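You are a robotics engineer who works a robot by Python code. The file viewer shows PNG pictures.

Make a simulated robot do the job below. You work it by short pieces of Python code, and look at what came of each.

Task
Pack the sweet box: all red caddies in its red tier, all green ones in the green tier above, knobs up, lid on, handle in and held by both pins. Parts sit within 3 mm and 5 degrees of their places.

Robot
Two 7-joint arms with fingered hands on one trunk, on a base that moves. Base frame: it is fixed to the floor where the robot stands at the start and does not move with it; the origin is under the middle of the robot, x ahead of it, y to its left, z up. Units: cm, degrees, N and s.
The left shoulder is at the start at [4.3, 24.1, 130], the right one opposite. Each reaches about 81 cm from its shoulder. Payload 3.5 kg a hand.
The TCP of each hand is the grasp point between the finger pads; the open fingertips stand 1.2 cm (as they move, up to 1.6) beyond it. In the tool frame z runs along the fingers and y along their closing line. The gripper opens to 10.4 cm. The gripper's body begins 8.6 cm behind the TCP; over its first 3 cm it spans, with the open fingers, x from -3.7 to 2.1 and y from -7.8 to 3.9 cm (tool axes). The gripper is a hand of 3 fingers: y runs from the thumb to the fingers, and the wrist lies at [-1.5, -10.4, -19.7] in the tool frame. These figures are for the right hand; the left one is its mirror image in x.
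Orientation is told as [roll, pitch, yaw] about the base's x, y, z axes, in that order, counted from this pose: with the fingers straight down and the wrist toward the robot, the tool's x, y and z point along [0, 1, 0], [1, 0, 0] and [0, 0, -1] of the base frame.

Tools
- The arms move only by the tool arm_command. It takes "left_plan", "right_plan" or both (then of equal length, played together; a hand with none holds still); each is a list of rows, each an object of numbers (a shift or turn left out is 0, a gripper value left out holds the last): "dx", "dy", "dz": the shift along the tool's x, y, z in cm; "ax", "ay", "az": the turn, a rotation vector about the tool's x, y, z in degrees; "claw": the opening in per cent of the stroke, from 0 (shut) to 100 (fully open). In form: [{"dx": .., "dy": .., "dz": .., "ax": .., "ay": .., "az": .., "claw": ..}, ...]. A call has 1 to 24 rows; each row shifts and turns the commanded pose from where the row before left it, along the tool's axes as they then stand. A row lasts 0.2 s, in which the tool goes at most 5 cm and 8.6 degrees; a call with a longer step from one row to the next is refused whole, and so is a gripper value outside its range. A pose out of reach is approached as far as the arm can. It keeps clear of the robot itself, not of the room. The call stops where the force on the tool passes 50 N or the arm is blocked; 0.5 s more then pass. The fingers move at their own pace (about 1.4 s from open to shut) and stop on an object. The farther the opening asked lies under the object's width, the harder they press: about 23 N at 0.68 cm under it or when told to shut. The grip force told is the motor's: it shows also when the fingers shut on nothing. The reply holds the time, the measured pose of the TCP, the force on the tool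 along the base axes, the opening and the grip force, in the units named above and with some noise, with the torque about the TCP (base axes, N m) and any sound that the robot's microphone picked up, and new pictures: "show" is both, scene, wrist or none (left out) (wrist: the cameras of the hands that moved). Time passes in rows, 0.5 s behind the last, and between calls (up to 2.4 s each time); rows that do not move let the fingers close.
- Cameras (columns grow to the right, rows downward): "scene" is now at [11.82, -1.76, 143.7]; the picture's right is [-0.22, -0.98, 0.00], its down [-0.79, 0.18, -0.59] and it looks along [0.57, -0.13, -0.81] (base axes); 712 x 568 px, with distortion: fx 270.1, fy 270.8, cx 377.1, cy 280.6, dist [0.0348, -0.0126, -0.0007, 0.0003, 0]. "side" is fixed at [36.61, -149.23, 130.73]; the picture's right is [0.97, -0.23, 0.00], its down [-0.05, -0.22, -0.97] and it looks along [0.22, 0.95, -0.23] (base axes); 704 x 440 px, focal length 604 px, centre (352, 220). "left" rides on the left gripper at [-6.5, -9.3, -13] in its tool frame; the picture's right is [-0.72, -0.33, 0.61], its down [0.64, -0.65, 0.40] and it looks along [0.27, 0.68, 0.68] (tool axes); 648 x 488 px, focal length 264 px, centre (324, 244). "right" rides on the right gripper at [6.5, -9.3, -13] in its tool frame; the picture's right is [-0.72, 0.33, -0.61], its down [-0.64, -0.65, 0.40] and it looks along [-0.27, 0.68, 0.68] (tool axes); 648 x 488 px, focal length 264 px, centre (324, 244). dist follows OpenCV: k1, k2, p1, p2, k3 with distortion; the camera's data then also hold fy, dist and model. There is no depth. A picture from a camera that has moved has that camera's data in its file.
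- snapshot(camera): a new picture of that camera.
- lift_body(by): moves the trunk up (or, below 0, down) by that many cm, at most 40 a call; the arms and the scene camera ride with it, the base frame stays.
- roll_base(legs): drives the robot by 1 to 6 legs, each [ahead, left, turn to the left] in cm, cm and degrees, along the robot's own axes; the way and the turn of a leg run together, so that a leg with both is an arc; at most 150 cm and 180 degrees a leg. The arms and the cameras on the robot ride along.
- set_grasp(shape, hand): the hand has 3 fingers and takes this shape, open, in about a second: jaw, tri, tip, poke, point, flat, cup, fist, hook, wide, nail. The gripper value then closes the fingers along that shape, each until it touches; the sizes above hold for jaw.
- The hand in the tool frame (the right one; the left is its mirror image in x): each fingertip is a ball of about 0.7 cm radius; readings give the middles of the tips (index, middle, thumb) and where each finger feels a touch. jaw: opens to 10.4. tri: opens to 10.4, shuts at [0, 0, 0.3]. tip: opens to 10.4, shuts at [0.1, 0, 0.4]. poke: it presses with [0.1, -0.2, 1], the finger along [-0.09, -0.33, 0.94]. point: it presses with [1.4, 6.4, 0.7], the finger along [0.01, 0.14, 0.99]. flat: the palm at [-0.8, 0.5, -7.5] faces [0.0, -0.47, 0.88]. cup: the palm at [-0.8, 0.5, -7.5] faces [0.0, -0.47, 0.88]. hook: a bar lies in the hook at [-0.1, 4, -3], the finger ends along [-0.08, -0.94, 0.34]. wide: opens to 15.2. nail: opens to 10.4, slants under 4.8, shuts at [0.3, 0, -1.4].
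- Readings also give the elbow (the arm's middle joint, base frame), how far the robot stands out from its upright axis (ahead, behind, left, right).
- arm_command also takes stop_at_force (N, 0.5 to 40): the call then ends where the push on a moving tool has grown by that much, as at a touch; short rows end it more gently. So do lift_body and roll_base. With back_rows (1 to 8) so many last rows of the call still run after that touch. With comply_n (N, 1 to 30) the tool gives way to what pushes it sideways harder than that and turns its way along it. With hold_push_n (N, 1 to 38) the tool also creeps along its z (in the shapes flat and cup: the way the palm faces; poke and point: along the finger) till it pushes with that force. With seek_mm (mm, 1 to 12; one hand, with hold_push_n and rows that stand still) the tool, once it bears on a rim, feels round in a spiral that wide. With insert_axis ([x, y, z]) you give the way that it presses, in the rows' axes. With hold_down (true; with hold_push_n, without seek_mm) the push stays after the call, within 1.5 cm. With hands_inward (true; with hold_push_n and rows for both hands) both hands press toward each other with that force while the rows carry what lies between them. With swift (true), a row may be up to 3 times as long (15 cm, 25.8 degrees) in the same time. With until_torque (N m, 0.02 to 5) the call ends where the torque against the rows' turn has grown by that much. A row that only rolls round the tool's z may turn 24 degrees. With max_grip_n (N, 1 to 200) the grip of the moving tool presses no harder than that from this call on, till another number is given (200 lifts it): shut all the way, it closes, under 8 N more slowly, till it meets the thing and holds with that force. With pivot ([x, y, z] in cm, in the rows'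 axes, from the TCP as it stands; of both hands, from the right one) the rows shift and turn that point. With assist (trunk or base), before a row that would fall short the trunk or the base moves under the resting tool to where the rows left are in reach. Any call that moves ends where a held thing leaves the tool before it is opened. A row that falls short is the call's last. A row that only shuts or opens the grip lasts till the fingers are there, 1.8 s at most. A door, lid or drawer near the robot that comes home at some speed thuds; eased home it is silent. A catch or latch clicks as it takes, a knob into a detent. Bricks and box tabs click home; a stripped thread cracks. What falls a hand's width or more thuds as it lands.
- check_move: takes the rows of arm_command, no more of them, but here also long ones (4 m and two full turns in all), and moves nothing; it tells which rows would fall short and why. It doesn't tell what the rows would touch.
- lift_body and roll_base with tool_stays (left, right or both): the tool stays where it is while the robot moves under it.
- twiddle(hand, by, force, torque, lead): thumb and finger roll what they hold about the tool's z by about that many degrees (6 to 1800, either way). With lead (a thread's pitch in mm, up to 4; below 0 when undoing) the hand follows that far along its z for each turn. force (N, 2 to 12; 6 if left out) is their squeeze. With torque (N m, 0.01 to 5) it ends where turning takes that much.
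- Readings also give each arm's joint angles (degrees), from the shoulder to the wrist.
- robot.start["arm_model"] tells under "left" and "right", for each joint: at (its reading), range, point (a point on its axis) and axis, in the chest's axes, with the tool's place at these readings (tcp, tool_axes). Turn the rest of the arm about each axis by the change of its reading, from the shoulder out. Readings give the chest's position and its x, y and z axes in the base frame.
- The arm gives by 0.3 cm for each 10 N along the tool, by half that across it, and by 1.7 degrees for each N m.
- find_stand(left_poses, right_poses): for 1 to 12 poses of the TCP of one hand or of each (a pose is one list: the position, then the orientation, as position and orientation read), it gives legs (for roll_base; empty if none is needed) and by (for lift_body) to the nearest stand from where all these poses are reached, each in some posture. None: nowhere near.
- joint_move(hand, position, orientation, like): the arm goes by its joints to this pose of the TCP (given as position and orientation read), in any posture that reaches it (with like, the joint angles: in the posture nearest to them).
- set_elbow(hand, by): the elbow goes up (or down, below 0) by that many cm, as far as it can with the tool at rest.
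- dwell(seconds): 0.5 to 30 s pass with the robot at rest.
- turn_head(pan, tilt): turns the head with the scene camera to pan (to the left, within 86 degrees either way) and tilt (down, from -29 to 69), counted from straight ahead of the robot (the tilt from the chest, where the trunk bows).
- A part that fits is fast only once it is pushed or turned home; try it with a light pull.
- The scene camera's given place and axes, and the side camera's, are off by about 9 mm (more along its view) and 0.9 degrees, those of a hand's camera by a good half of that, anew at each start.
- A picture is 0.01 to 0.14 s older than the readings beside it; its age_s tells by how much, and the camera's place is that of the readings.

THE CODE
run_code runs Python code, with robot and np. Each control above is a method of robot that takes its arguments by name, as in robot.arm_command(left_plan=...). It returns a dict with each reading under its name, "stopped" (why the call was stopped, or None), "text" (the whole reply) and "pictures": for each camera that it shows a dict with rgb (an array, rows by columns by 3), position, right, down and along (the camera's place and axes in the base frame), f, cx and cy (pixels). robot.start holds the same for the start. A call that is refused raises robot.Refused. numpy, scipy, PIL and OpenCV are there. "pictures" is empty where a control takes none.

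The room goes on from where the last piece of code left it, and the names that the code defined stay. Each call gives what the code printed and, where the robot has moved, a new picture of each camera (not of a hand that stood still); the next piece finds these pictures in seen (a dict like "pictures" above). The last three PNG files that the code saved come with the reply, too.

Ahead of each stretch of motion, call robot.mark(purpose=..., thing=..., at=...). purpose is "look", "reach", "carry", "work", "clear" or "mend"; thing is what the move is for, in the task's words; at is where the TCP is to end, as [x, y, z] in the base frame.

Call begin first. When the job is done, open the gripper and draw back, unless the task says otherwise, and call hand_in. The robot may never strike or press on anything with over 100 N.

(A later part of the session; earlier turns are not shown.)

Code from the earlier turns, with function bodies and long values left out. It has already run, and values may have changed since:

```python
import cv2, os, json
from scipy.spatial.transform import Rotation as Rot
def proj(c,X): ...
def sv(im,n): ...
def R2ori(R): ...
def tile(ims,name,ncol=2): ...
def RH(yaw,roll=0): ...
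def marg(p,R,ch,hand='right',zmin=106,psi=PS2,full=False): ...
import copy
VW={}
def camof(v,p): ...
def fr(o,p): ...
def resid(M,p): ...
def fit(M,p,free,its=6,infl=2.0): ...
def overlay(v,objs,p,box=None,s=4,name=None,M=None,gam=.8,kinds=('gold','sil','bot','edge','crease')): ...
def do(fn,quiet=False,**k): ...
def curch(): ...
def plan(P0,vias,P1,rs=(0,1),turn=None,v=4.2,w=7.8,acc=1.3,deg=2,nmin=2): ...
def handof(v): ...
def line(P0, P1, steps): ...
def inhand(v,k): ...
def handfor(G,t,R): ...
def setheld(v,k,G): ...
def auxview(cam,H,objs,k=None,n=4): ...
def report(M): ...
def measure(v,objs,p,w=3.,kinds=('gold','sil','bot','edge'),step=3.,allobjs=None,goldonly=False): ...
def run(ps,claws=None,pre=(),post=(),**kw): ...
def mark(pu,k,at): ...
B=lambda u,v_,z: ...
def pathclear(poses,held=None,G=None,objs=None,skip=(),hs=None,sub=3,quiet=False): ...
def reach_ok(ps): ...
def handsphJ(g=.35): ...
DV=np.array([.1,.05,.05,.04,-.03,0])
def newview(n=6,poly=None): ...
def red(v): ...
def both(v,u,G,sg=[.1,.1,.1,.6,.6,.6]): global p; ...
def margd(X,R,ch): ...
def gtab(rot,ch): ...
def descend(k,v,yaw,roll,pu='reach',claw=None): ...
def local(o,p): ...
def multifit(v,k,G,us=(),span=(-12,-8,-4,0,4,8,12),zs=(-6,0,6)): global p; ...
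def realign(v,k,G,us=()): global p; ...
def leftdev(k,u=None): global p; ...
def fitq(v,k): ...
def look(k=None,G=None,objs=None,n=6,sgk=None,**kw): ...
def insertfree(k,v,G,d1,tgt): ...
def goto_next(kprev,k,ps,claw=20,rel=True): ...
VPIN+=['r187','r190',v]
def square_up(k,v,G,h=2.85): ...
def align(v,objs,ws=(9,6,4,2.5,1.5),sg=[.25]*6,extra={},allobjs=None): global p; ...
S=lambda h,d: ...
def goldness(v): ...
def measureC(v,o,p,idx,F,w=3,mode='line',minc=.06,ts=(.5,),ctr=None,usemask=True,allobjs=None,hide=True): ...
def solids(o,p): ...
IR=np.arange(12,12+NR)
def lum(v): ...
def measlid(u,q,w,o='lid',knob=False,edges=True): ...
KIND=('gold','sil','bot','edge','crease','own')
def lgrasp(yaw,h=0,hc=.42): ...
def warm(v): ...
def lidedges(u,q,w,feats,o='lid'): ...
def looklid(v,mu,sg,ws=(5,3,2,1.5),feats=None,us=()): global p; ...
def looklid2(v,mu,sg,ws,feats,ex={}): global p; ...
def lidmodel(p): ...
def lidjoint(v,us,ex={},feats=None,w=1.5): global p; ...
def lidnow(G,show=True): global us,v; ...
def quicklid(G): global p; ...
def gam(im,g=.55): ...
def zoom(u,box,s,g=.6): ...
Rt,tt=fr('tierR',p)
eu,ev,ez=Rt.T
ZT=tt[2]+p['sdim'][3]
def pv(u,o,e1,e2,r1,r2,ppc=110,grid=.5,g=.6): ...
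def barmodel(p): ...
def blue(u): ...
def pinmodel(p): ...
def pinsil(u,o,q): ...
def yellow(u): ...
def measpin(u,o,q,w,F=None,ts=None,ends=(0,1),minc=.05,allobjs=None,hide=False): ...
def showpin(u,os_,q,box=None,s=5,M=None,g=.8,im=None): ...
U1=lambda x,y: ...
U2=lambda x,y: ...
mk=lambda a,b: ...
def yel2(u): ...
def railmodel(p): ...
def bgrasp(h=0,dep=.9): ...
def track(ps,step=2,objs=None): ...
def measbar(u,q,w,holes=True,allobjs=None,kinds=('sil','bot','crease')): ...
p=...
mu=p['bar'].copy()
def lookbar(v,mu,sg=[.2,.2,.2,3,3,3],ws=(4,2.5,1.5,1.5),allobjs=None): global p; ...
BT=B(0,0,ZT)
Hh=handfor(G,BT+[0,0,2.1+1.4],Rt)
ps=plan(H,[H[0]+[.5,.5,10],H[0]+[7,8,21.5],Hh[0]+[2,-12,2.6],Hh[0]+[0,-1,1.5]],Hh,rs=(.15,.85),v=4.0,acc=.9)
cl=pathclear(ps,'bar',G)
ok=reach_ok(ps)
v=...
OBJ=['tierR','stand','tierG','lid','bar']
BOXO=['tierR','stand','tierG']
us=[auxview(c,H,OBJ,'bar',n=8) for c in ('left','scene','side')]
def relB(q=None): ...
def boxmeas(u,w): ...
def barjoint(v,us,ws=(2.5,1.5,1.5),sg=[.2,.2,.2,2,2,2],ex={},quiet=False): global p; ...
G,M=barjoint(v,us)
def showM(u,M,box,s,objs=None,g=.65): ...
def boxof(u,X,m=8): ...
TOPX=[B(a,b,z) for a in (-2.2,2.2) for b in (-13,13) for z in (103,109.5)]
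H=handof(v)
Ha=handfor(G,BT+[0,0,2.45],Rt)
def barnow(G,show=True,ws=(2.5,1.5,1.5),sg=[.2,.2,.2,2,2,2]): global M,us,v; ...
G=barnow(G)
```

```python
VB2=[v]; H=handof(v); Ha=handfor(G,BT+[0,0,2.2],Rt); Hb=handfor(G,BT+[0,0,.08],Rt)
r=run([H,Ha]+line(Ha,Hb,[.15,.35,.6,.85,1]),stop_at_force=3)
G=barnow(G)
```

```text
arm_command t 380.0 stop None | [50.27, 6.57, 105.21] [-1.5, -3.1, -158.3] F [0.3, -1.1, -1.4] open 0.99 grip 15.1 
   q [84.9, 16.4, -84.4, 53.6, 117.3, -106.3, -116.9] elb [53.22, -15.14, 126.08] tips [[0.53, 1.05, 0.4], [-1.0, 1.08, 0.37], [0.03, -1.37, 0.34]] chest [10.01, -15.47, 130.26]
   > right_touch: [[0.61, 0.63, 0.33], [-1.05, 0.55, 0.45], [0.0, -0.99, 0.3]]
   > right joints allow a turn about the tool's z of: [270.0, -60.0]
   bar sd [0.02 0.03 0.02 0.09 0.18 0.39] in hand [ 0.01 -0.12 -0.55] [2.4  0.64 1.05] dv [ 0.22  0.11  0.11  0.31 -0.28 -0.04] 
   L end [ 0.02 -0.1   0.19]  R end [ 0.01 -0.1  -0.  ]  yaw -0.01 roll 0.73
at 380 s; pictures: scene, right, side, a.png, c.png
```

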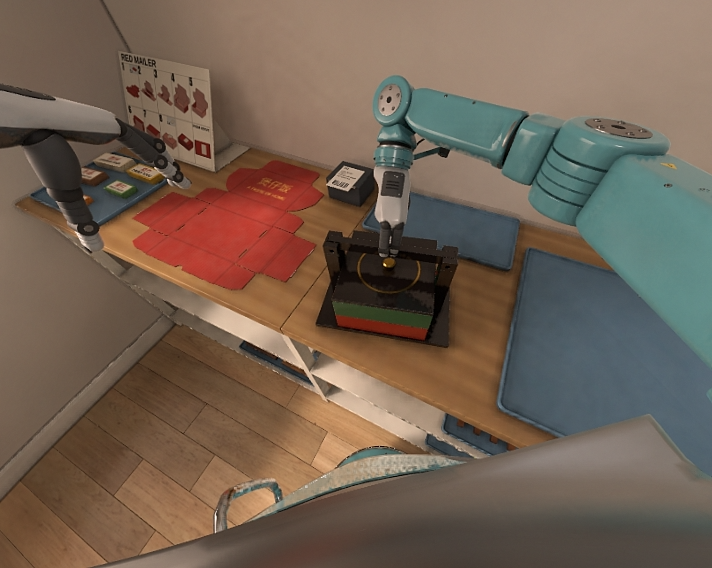

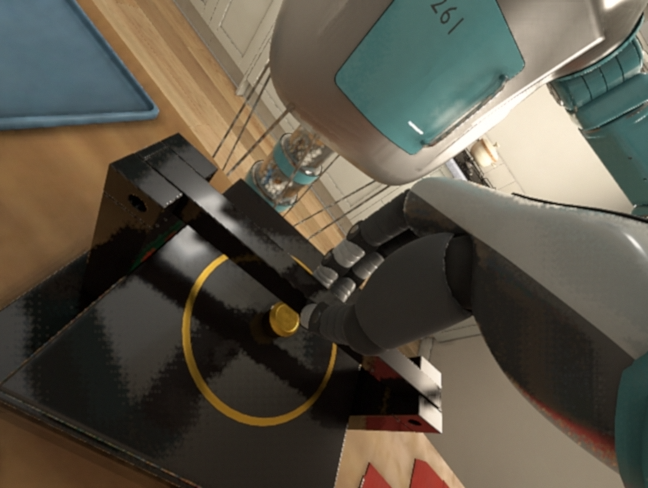

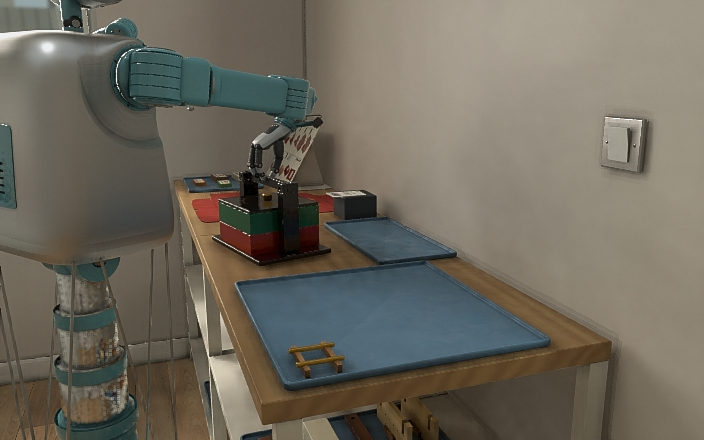

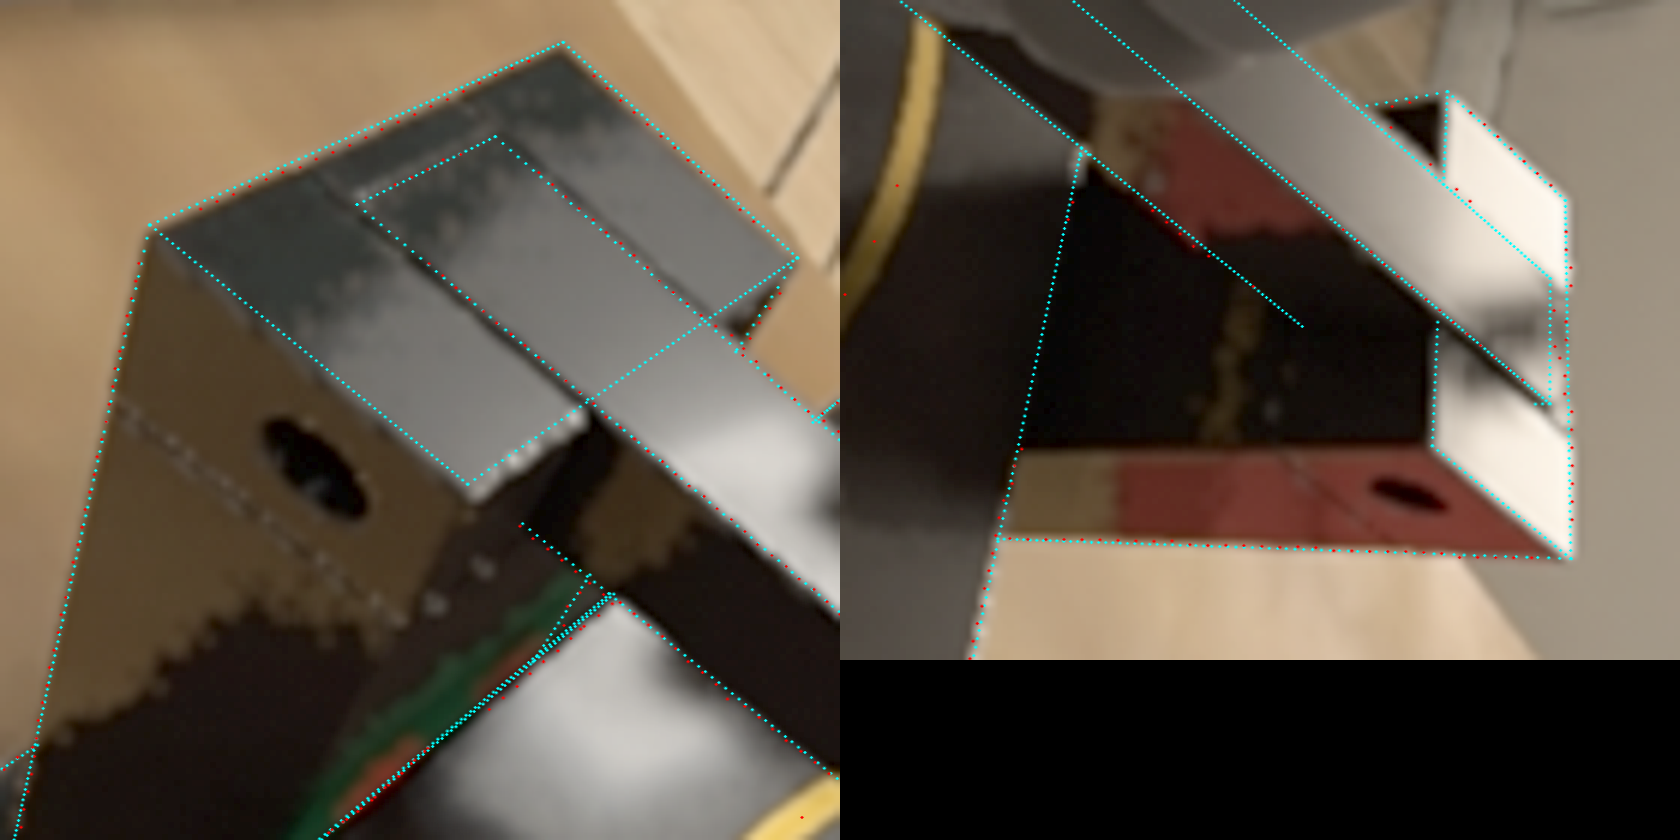

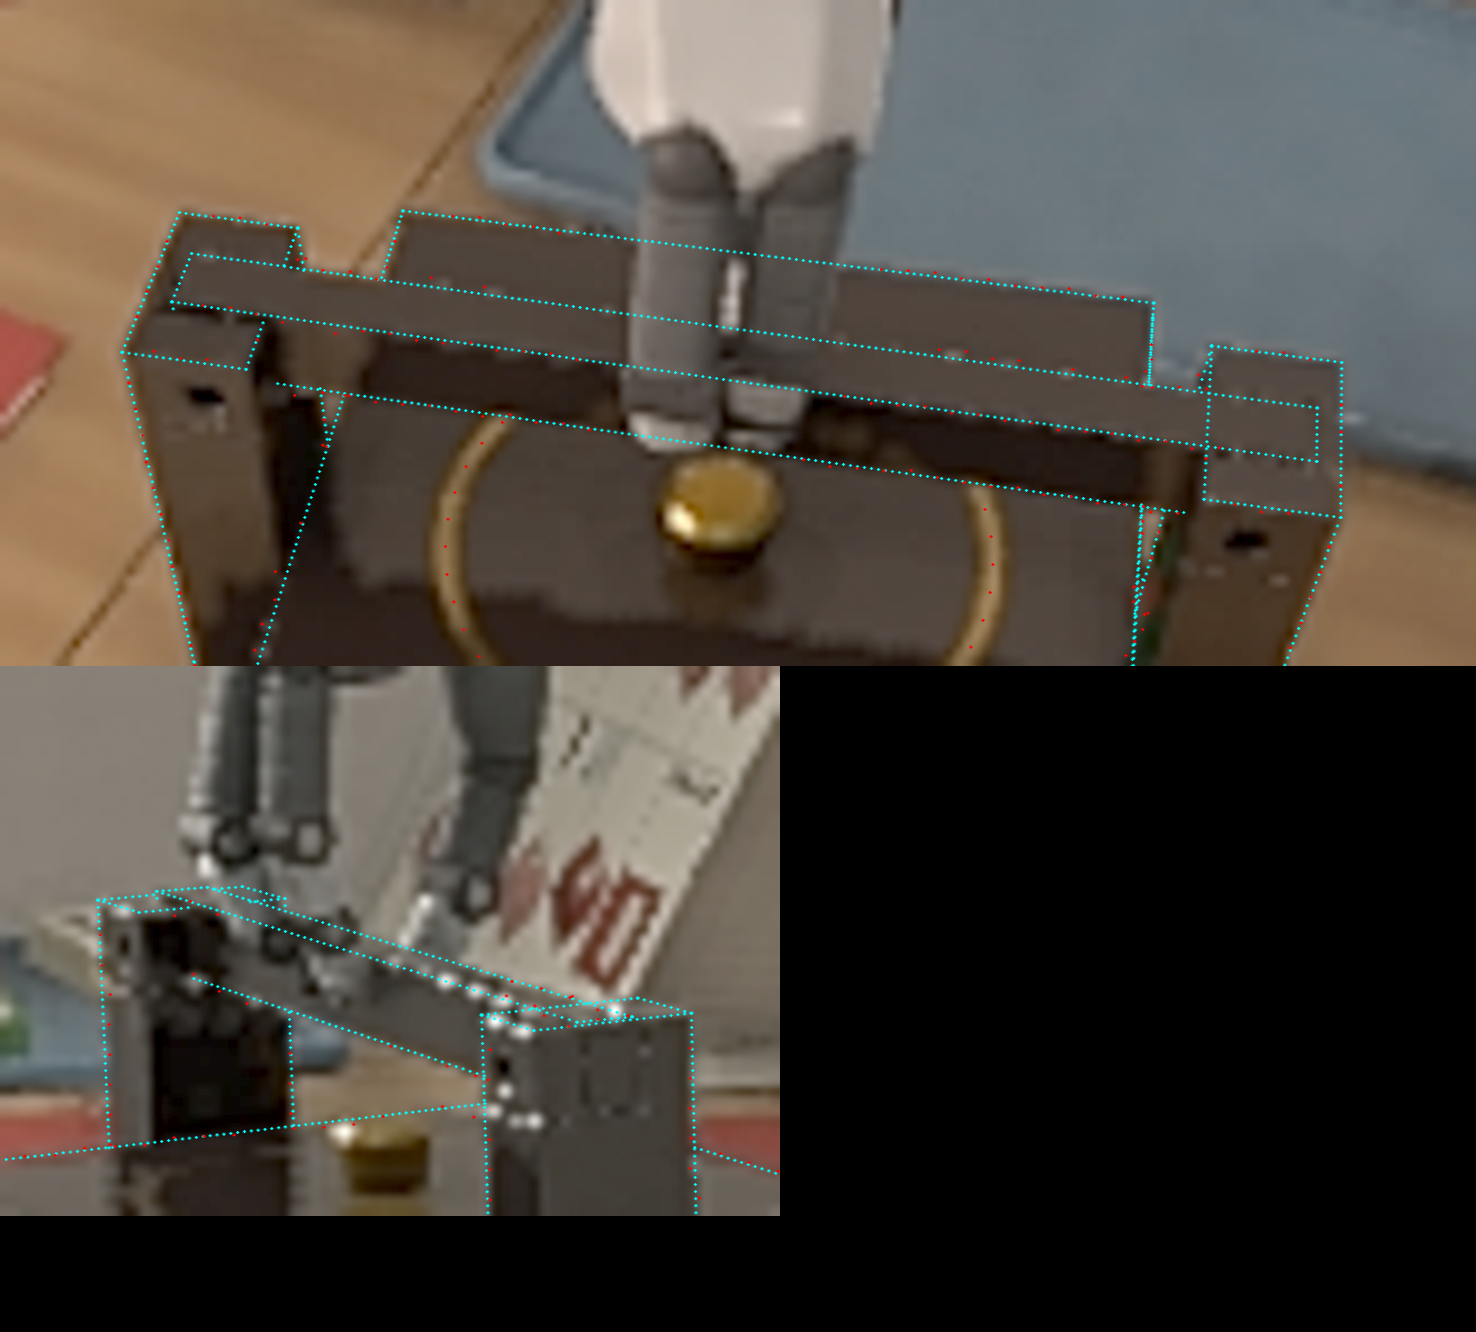

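```python
print(inhand(v,'bar')[0]); Gp=inhand(VB2[0],'bar') if False else None
q=copy.deepcopy(p); H=handof(v); R_,t_=fr('bar',p); print('v offset if unslipped',(Rt.T@(H[0]+H[1]@[-.12,-.12,-.55]-BT)))
ims=[pv(v,B(0,0,ZT),eu,-ev,(-2.6,2.6),(9.3,13.3),g=.8),pv(v,B(0,0,ZT+.15),eu,ev,(-2.6,2.6),(9.3,13.3),g=1.3),pv(us[0],B(0,0,ZT+.15),eu,ev,(-2.6,2.6),(9.3,13.3),g=.8)]
tile(ims,'a.png',3)
tile([zoom(VB2[0],(125,130,205,200),10,.8),zoom(v,(125,130,205,200),10,.8),zoom(VB2[0],(390,355,460,420),10,1.2),zoom(v,(390,355,460,420),10,1.2)],'b.png',2)
```

```text
[ 0.01 -0.12 -0.55]
v offset if unslipped [0.03 0.02 0.09]
at 380 s; pictures: a.png, b.png
```

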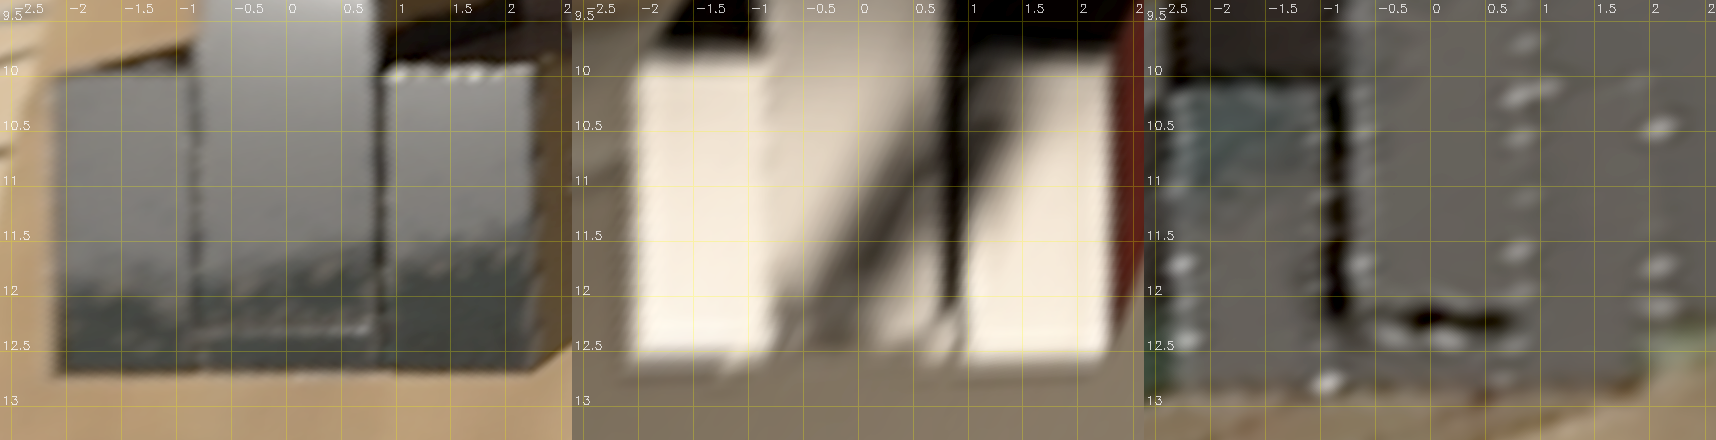

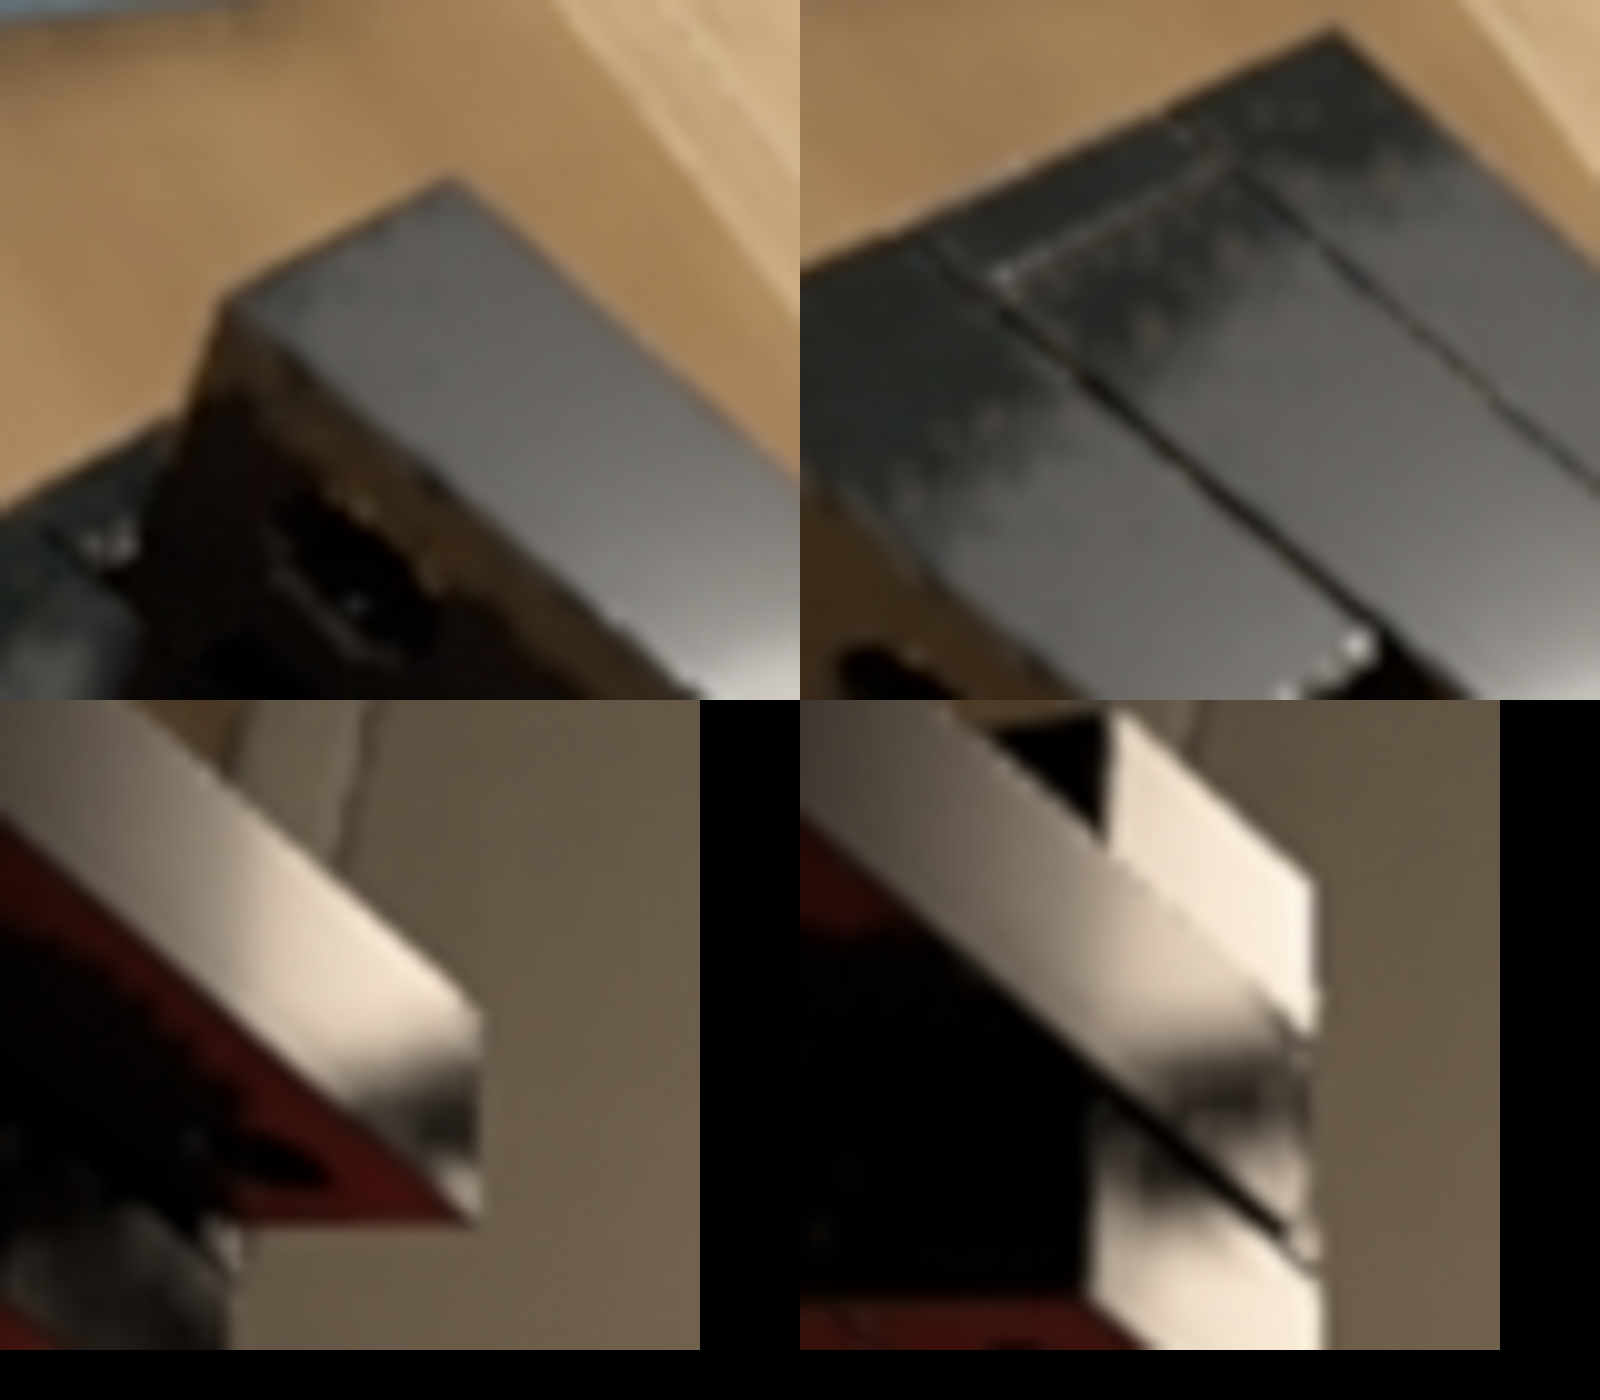

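```python
H=handof(v); Ha=handfor(G,BT+Rt@[0,-.06,-.1],Rt)
r=run(line(H,Ha,[0,.5,1]),post=[{},{}])
G=barnow(G,False,sg=[.04,.04,.2,1,1,1])
ims=[pv(v,B(0,0,ZT),eu,-ev,(-2.6,2.6),(9.3,13.3),g=.8),pv(v,B(0,0,ZT),eu,ev,(-2.6,2.6),(9.3,13.3),g=1.3),pv(us[0],B(0,0,ZT),eu,ev,(-2.6,2.6),(9.3,13.3),g=.8)]
tile(ims,'a.png',3)
```

```text
arm_command t 380.9 stop None | [50.35, 6.6, 104.91] [-1.0, -2.6, -158.4] F [0.16, 0.09, -0.52] open 0.99 grip 14.9 
   q [85.0, 16.2, -84.6, 53.9, 116.8, -106.0, -116.5] elb [53.07, -15.09, 126.13] tips [[0.53, 1.05, 0.4], [-1.0, 1.08, 0.37], [0.03, -1.37, 0.34]] chest [10.01, -15.48, 130.26]
   > right_touch: [[0.52, 0.66, 0.44], [-1.04, 0.6, 0.4], [0.02, -0.99, 0.32]]
   > right joints allow a turn about the tool's z of: [290.0, -60.0]
   bar sd [0.02 0.03 0.02 0.09 0.18 0.37] in hand [-0.07 -0.13 -0.56] [2.2 1.  1. ] dv [-0.04  0.11  0.05  0.3   0.01  0.02] 
   L end [ 0.06  0.01 -0.06]  R end [-0.02  0.01 -0.01]  yaw -0.20 roll 0.59
at 381 s; pictures: scene, side, a.png
```

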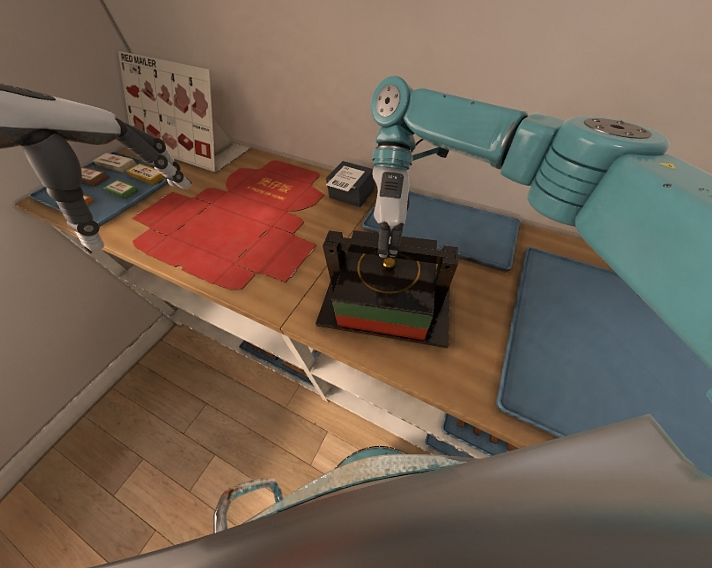

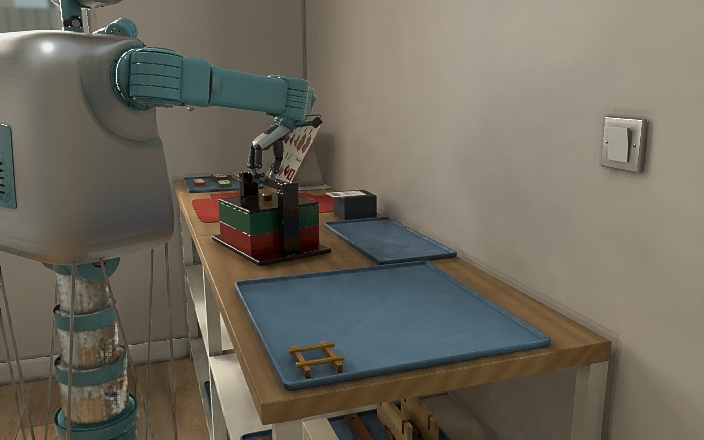

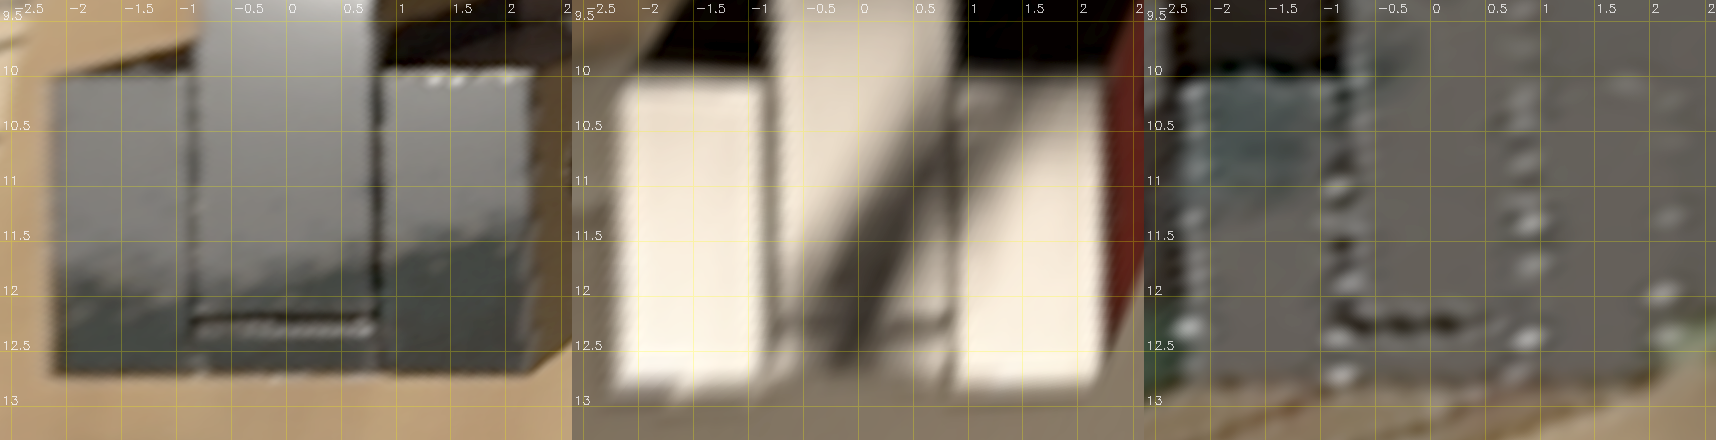

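```python
OBJ=['tierR','stand','tierG','lid','bar','rack','pin_1','pin_2']
PINP=np.array([-.6,-.08,-.08])
def pgrasp(k,h=0):
    R_,t_=fr(k,p); R=RH(p[k][3]+90); return t_+[0,0,h]-R@PINP,R
H=handof(v); Hp=pgrasp('pin_1',4.0)
ps=plan(H,[H[0]+[0,0,6],H[0]+[4,-18,7],Hp[0]+[6,22,11],Hp[0]+[.5,1,5]],Hp,rs=(.1,.9),v=4.3); print(len(ps)); HS=handsphJ(1.3); pathclear(ps,skip=('bar',)); pathclear(ps,objs=['bar']); ok=reach_ok(ps+[pgrasp('pin_1')])
print([int(marg(*x,curch())) for x in ps]); track(ps+[pgrasp('pin_1')],4)
```

```text
23
  hand: 3.0 3.6 5.4 4.1 4.5 4.7 4.3 4.3 7.0 10.0 13.3 16.6 18.6 16.9 13.6 11.6 10.4 8.9 7.0 4.8 3.1 2.5 min pin_2
  hand: 0.4 0.4 0.9 3.2 4.5 4.7 4.4 4.5 7.4 10.6 14.0 17.3 20.6 23.9 27.4 31.1 34.8 38.2 41.4 44.4 46.2 46.9 min bar
[21, 20, 20, 20, 21, 23, 25, 28, 20, 14, 13, 15, 18, 14, 14, 12, 10, 9, 9, 9, 11, 12, 12]
0 [ 50.   7. 105.] psi -84.0 m 8 [  85   15  -84   53  117 -107 -117] el [ 53. -15. 126.] clear 13.0 zmin 119
4 [ 52.   0. 111.] psi -84.0 m 7 [  90   31  -83   73  124 -108 -107] el [ 57. -22. 129.] clear 15.8 zmin 122
8 [ 54. -16. 110.] psi -84.0 m 19 [ 81  71 -76 104 126 -96 -93] el [ 56. -43. 128.] clear 18.7 zmin 121
12 [ 55. -31. 106.] psi -82.0 m 7 [-58  72  60 113 120 -91 -90] el [ 45. -56. 126.] clear 27.6 zmin 119
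16 [ 54. -46. 102.] psi -74.0 m 4 [-62  44  70 104 110 -95 -93] el [ 31. -60. 121.] clear 24.7 zmin 114
20 [ 50. -60.  95.] psi -72.0 m 8 [ -58   35   72   79  101 -100 -112] el [ 27. -59. 118.] clear 20.4 zmin 110
23 [ 50. -61.  89.] psi -72.0 m 15 [ -51   36   65   67   96  -97 -121] el [ 29. -58. 116.] clear 14.2 zmin 103
at 381 s; pictures: scene, side
```

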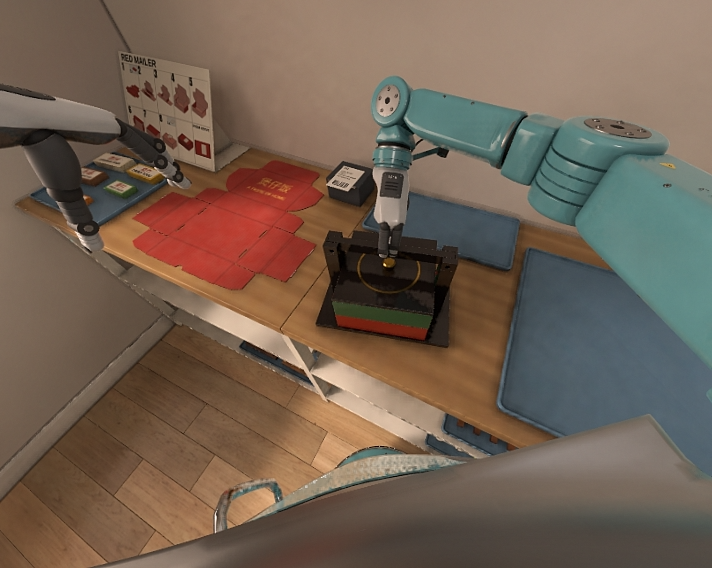

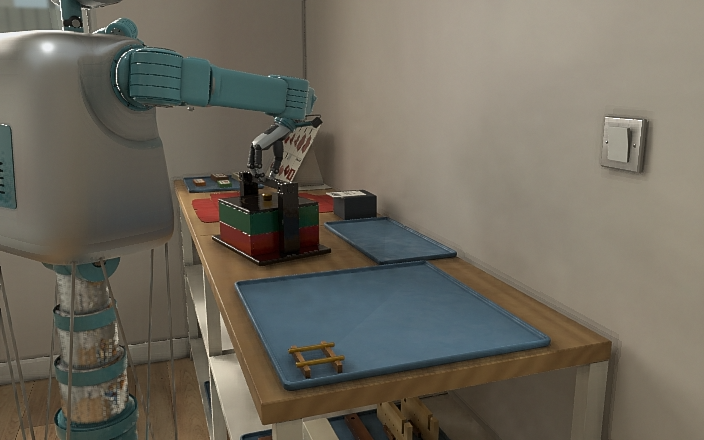

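```python
mark('clear','handle',H[0]); r=do('arm_command',quiet=True,right_plan=[{'claw':25}]); print(r['stopped'],r['right_opening'],r['right_force'])
OB5=OBJ; OBJ=OBJ[:5]; G=barnow(G,False,sg=[.06,.06,.1,1,1,1]); OBJ=OB5; vbar=v
ims=[pv(v,B(0,0,ZT),eu,-ev,(-2.6,2.6),(9.3,13.3),g=.8),pv(v,B(0,0,ZT),eu,ev,(-2.6,2.6),(9.3,13.3),g=1.3),pv(us[0],B(0,0,ZT),eu,ev,(-2.6,2.6),(9.3,13.3),g=.8)]
tile(ims,'b.png',3)
if r['right_opening']>2.3:
    mark('reach','first pin',pgrasp('pin_1')[0]); r=run(ps,[29]*6+[22]*(len(ps)-7))
    v=newview(); sv(showpin(v,['pin_1','pin_2'],p,(100,180,450,488),3.5),'a.png')
```

```text
None 2.55 [-0.2, -0.7, -0.2]
   bar sd [0.02 0.03 0.02 0.09 0.18 0.37] in hand [-0.06 -0.1  -0.64] [2.59 0.94 1.07] dv [ 0.14  0.08  0.2   0.22 -0.24 -0.07] 
   L end [ 0.03  0.   -0.06]  R end [-0.02  0.   -0.02]  yaw -0.13 roll -0.09
arm_command t 387.3 stop None | [49.63, -61.18, 92.04] [-0.5, -0.5, 95.8] F [-0.3, -0.3, 0.6] open 2.28 grip 0.1 
   q [95.0, 131.8, -128.2, 72.5, 136.8, -75.0, -130.6] elb [31.34, -61.57, 127.63] tips [[0.57, 1.87, 0.31], [-1.16, 1.89, 0.37], [0.03, -1.9, 0.25]] chest [10.01, -15.31, 129.88]
   > right joints allow a turn about the tool's z of: [70.0, -80.0]
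at 387 s; pictures: scene, right, side, b.png, a.png
```

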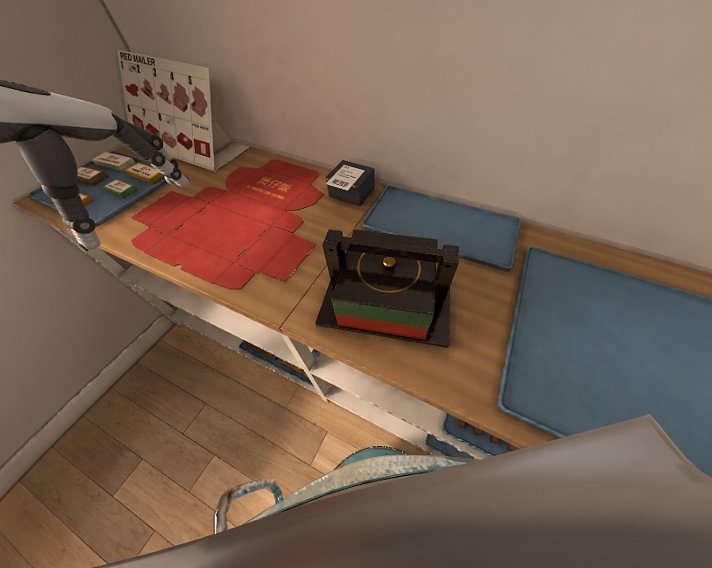

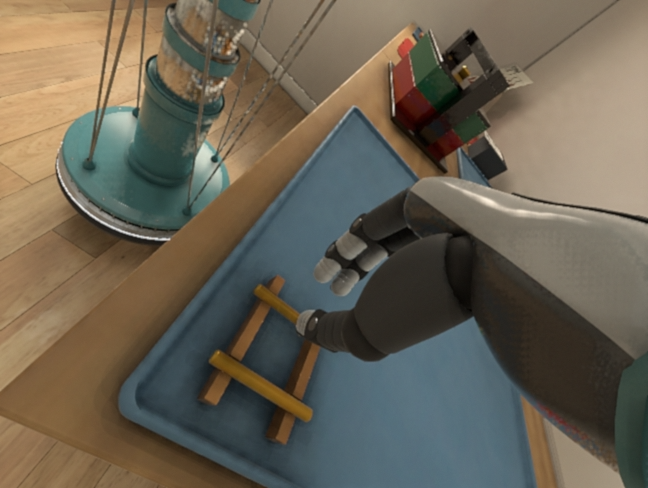

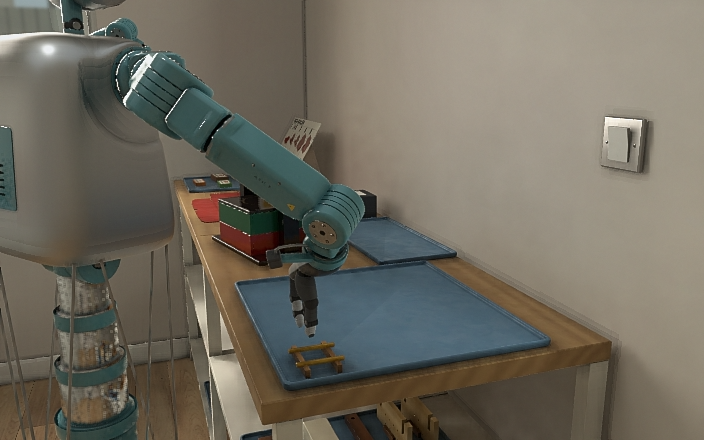

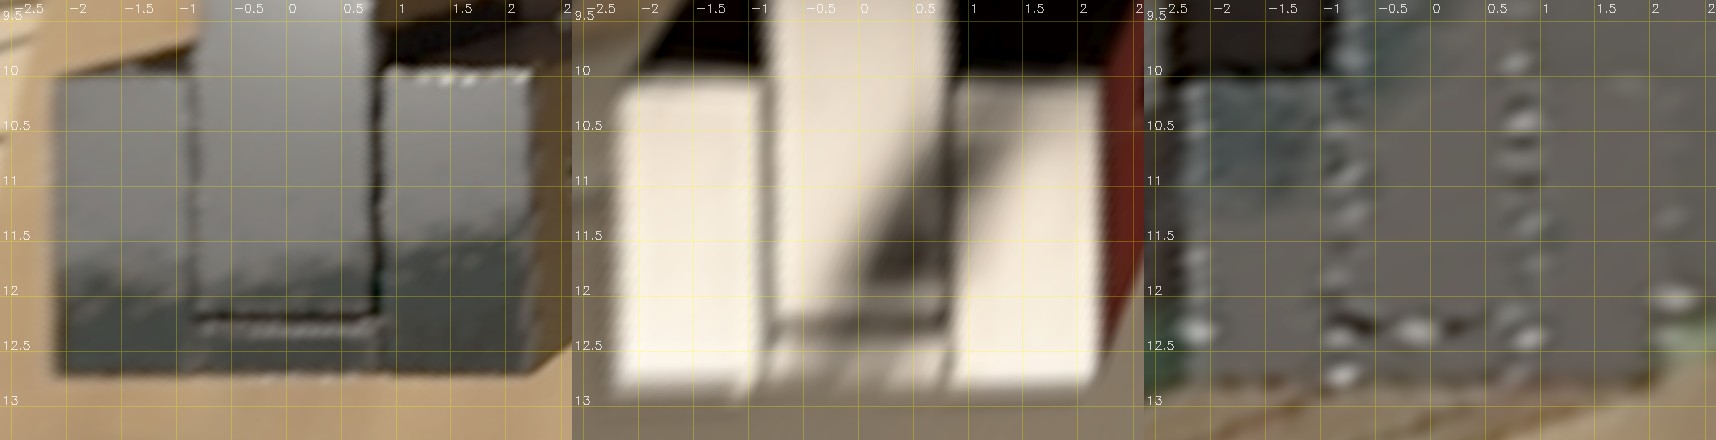

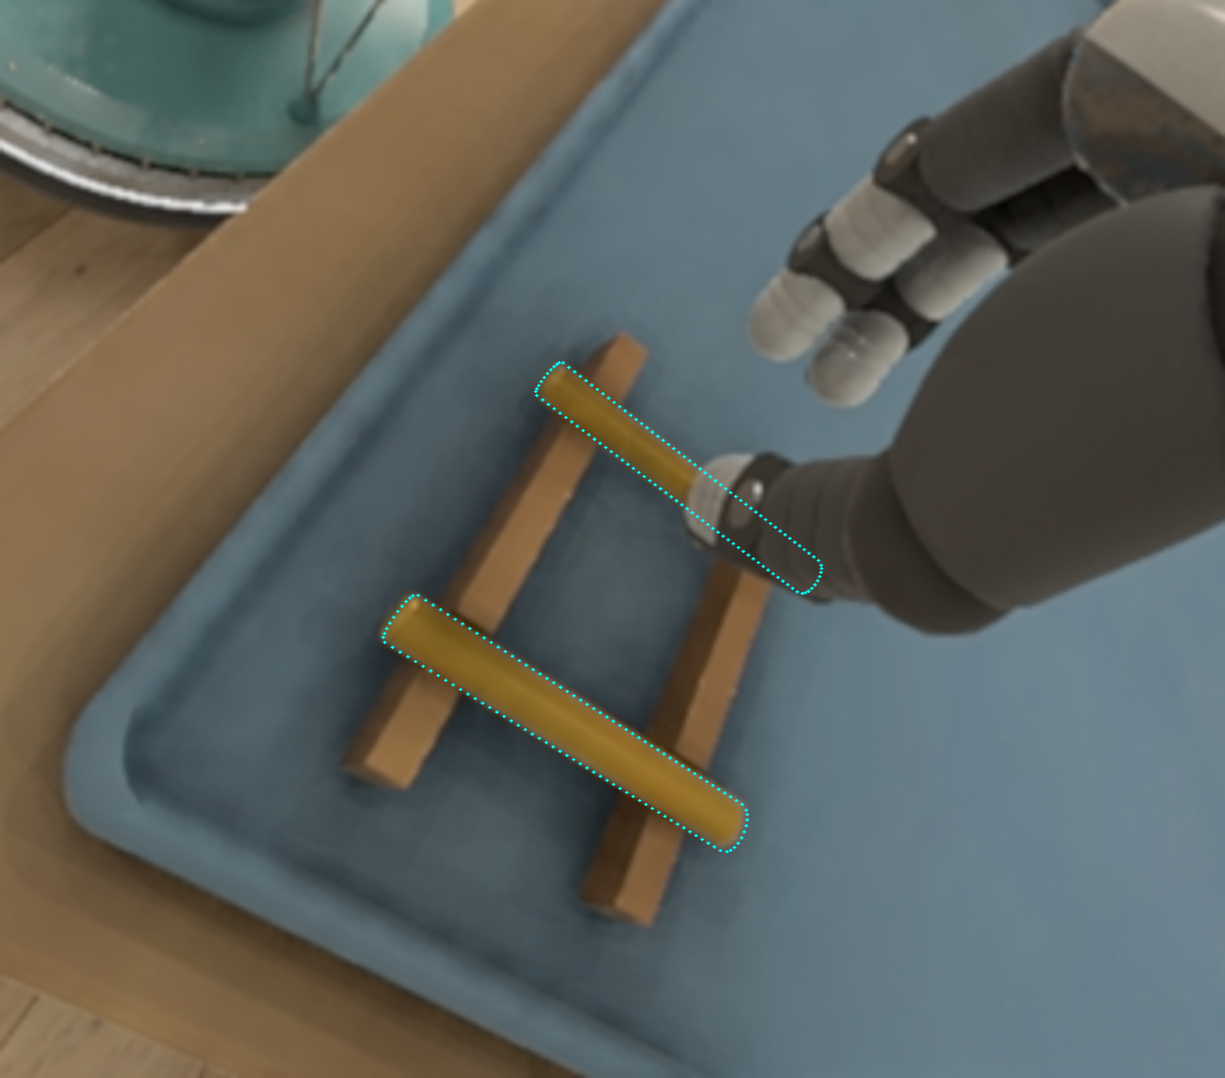

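```python
def yel3(u):
    f=VW[u].pic['rgbf']; return np.clip(f[...,1]-f[...,2]+.3*(f[...,0]-f[...,2]),-40,60)/255
VPIN2=list(VPIN)+[v]
for w in (2.5,1.5,1.5):
    M=[m for u in VPIN2 for o in ('pin_1','pin_2') for m in measpin(u,o,p,w,yel3(u))]
    fv={'v_'+u:(p['v_'+u].copy(),[.08]*6) for u in VPIN}; fv['v_'+v]=(DV,[.15]*6)
    zc=(p['pin_1'][2]+p['pin_2'][2])/2; m1=p['pin_1'].copy(); m2=p['pin_2'].copy(); m1[2]=m2[2]=zc
    p,SD=fit(M,p,{'pin_1':(m1,[.2,.2,.02,2,0,0]),'pin_2':(m2,[.2,.2,.02,2,0,0]),'pdim':(None,[.05,.03,0]),**fv})
print(p['pin_1'],p['pin_2'],p['pdim'],np.concatenate(resid(M,p)).std(),p['v_'+v]); p['rack']=p['pin_1'].copy()
H=handof(v); print(H[0],inhand(v,'pin_1')[0])
Hg=pgrasp('pin_1'); ps=plan(H,[Hg[0]+[0,0,1.7]],Hg,rs=(0,.6),acc=.7); HS=handsphJ(1.15); pathclear(ps,objs=['rack','pin_2']); pathclear(ps,objs=['pin_1']); ok=reach_ok(ps)
def pinview(objs,ws=(4,2.5,1.5,1.5),dv=None):
    global p
    v=newview()
    if dv is not None: p['v_'+v]=dv.copy()
    for w in ws:
        M=[m for o in objs for m in measpin(v,o,p,w,yel3(v))]; p,SD=fit(M,p,{'v_'+v:(DV if dv is None else dv,[.15]*6)})
    print('   res %.2f'%np.concatenate(resid(M,p)).std(),p['v_'+v],SD['v_'+v]); return v,M
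if ok:
    dv=p['v_'+v].copy(); r=run(ps,stop_at_force=4); v,M=pinview(['pin_1','pin_2'],dv=dv); G=inhand(v,'pin_1'); print(G[0],G[1][:,0])
    sv(showpin(v,['pin_1','pin_2'],p,(170,210,420,460),5,M),'a.png')
```

```text
[ 50.4  -61.17  88.88   6.04   0.     0.  ] [ 50.96 -66.14  88.92   6.15   0.     0.  ] [3.7  0.41 0.05] 0.3199986267424023 [ 0.15 -0.02 -0.12 -0.04 -0.04  0.07]
[ 49.81 -61.1   92.43] [-0.56 -0.16  3.55]
  hand: 2.2 1.4 0.2 0.1 0.1 min rack
  hand: 1.9 1.0 0.8 0.8 0.8 min pin_1
arm_command t 389.5 stop None | [49.72, -61.3, 88.61] [-0.3, 0.2, 95.7] F [0.5, 0.3, 0.4] open 2.28 grip 0.0 
   q [104.3, 131.4, -134.2, 67.4, 132.2, -74.8, -131.4] elb [31.94, -60.97, 124.3] tips [[0.57, 1.87, 0.31], [-1.16, 1.89, 0.37], [0.03, -1.9, 0.25]] chest [9.93, -15.46, 129.73]
   > right joints allow a turn about the tool's z of: [80.0, -80.0]
   res 0.41 [ 0.19 -0.1  -0.18 -0.05 -0.08  0.02] [0.04 0.03 0.03 0.12 0.14 0.1 ]
[-0.65  0.01  0.02] [-1.  0.  0.]
at 389 s; pictures: scene, right, side, a.png
```

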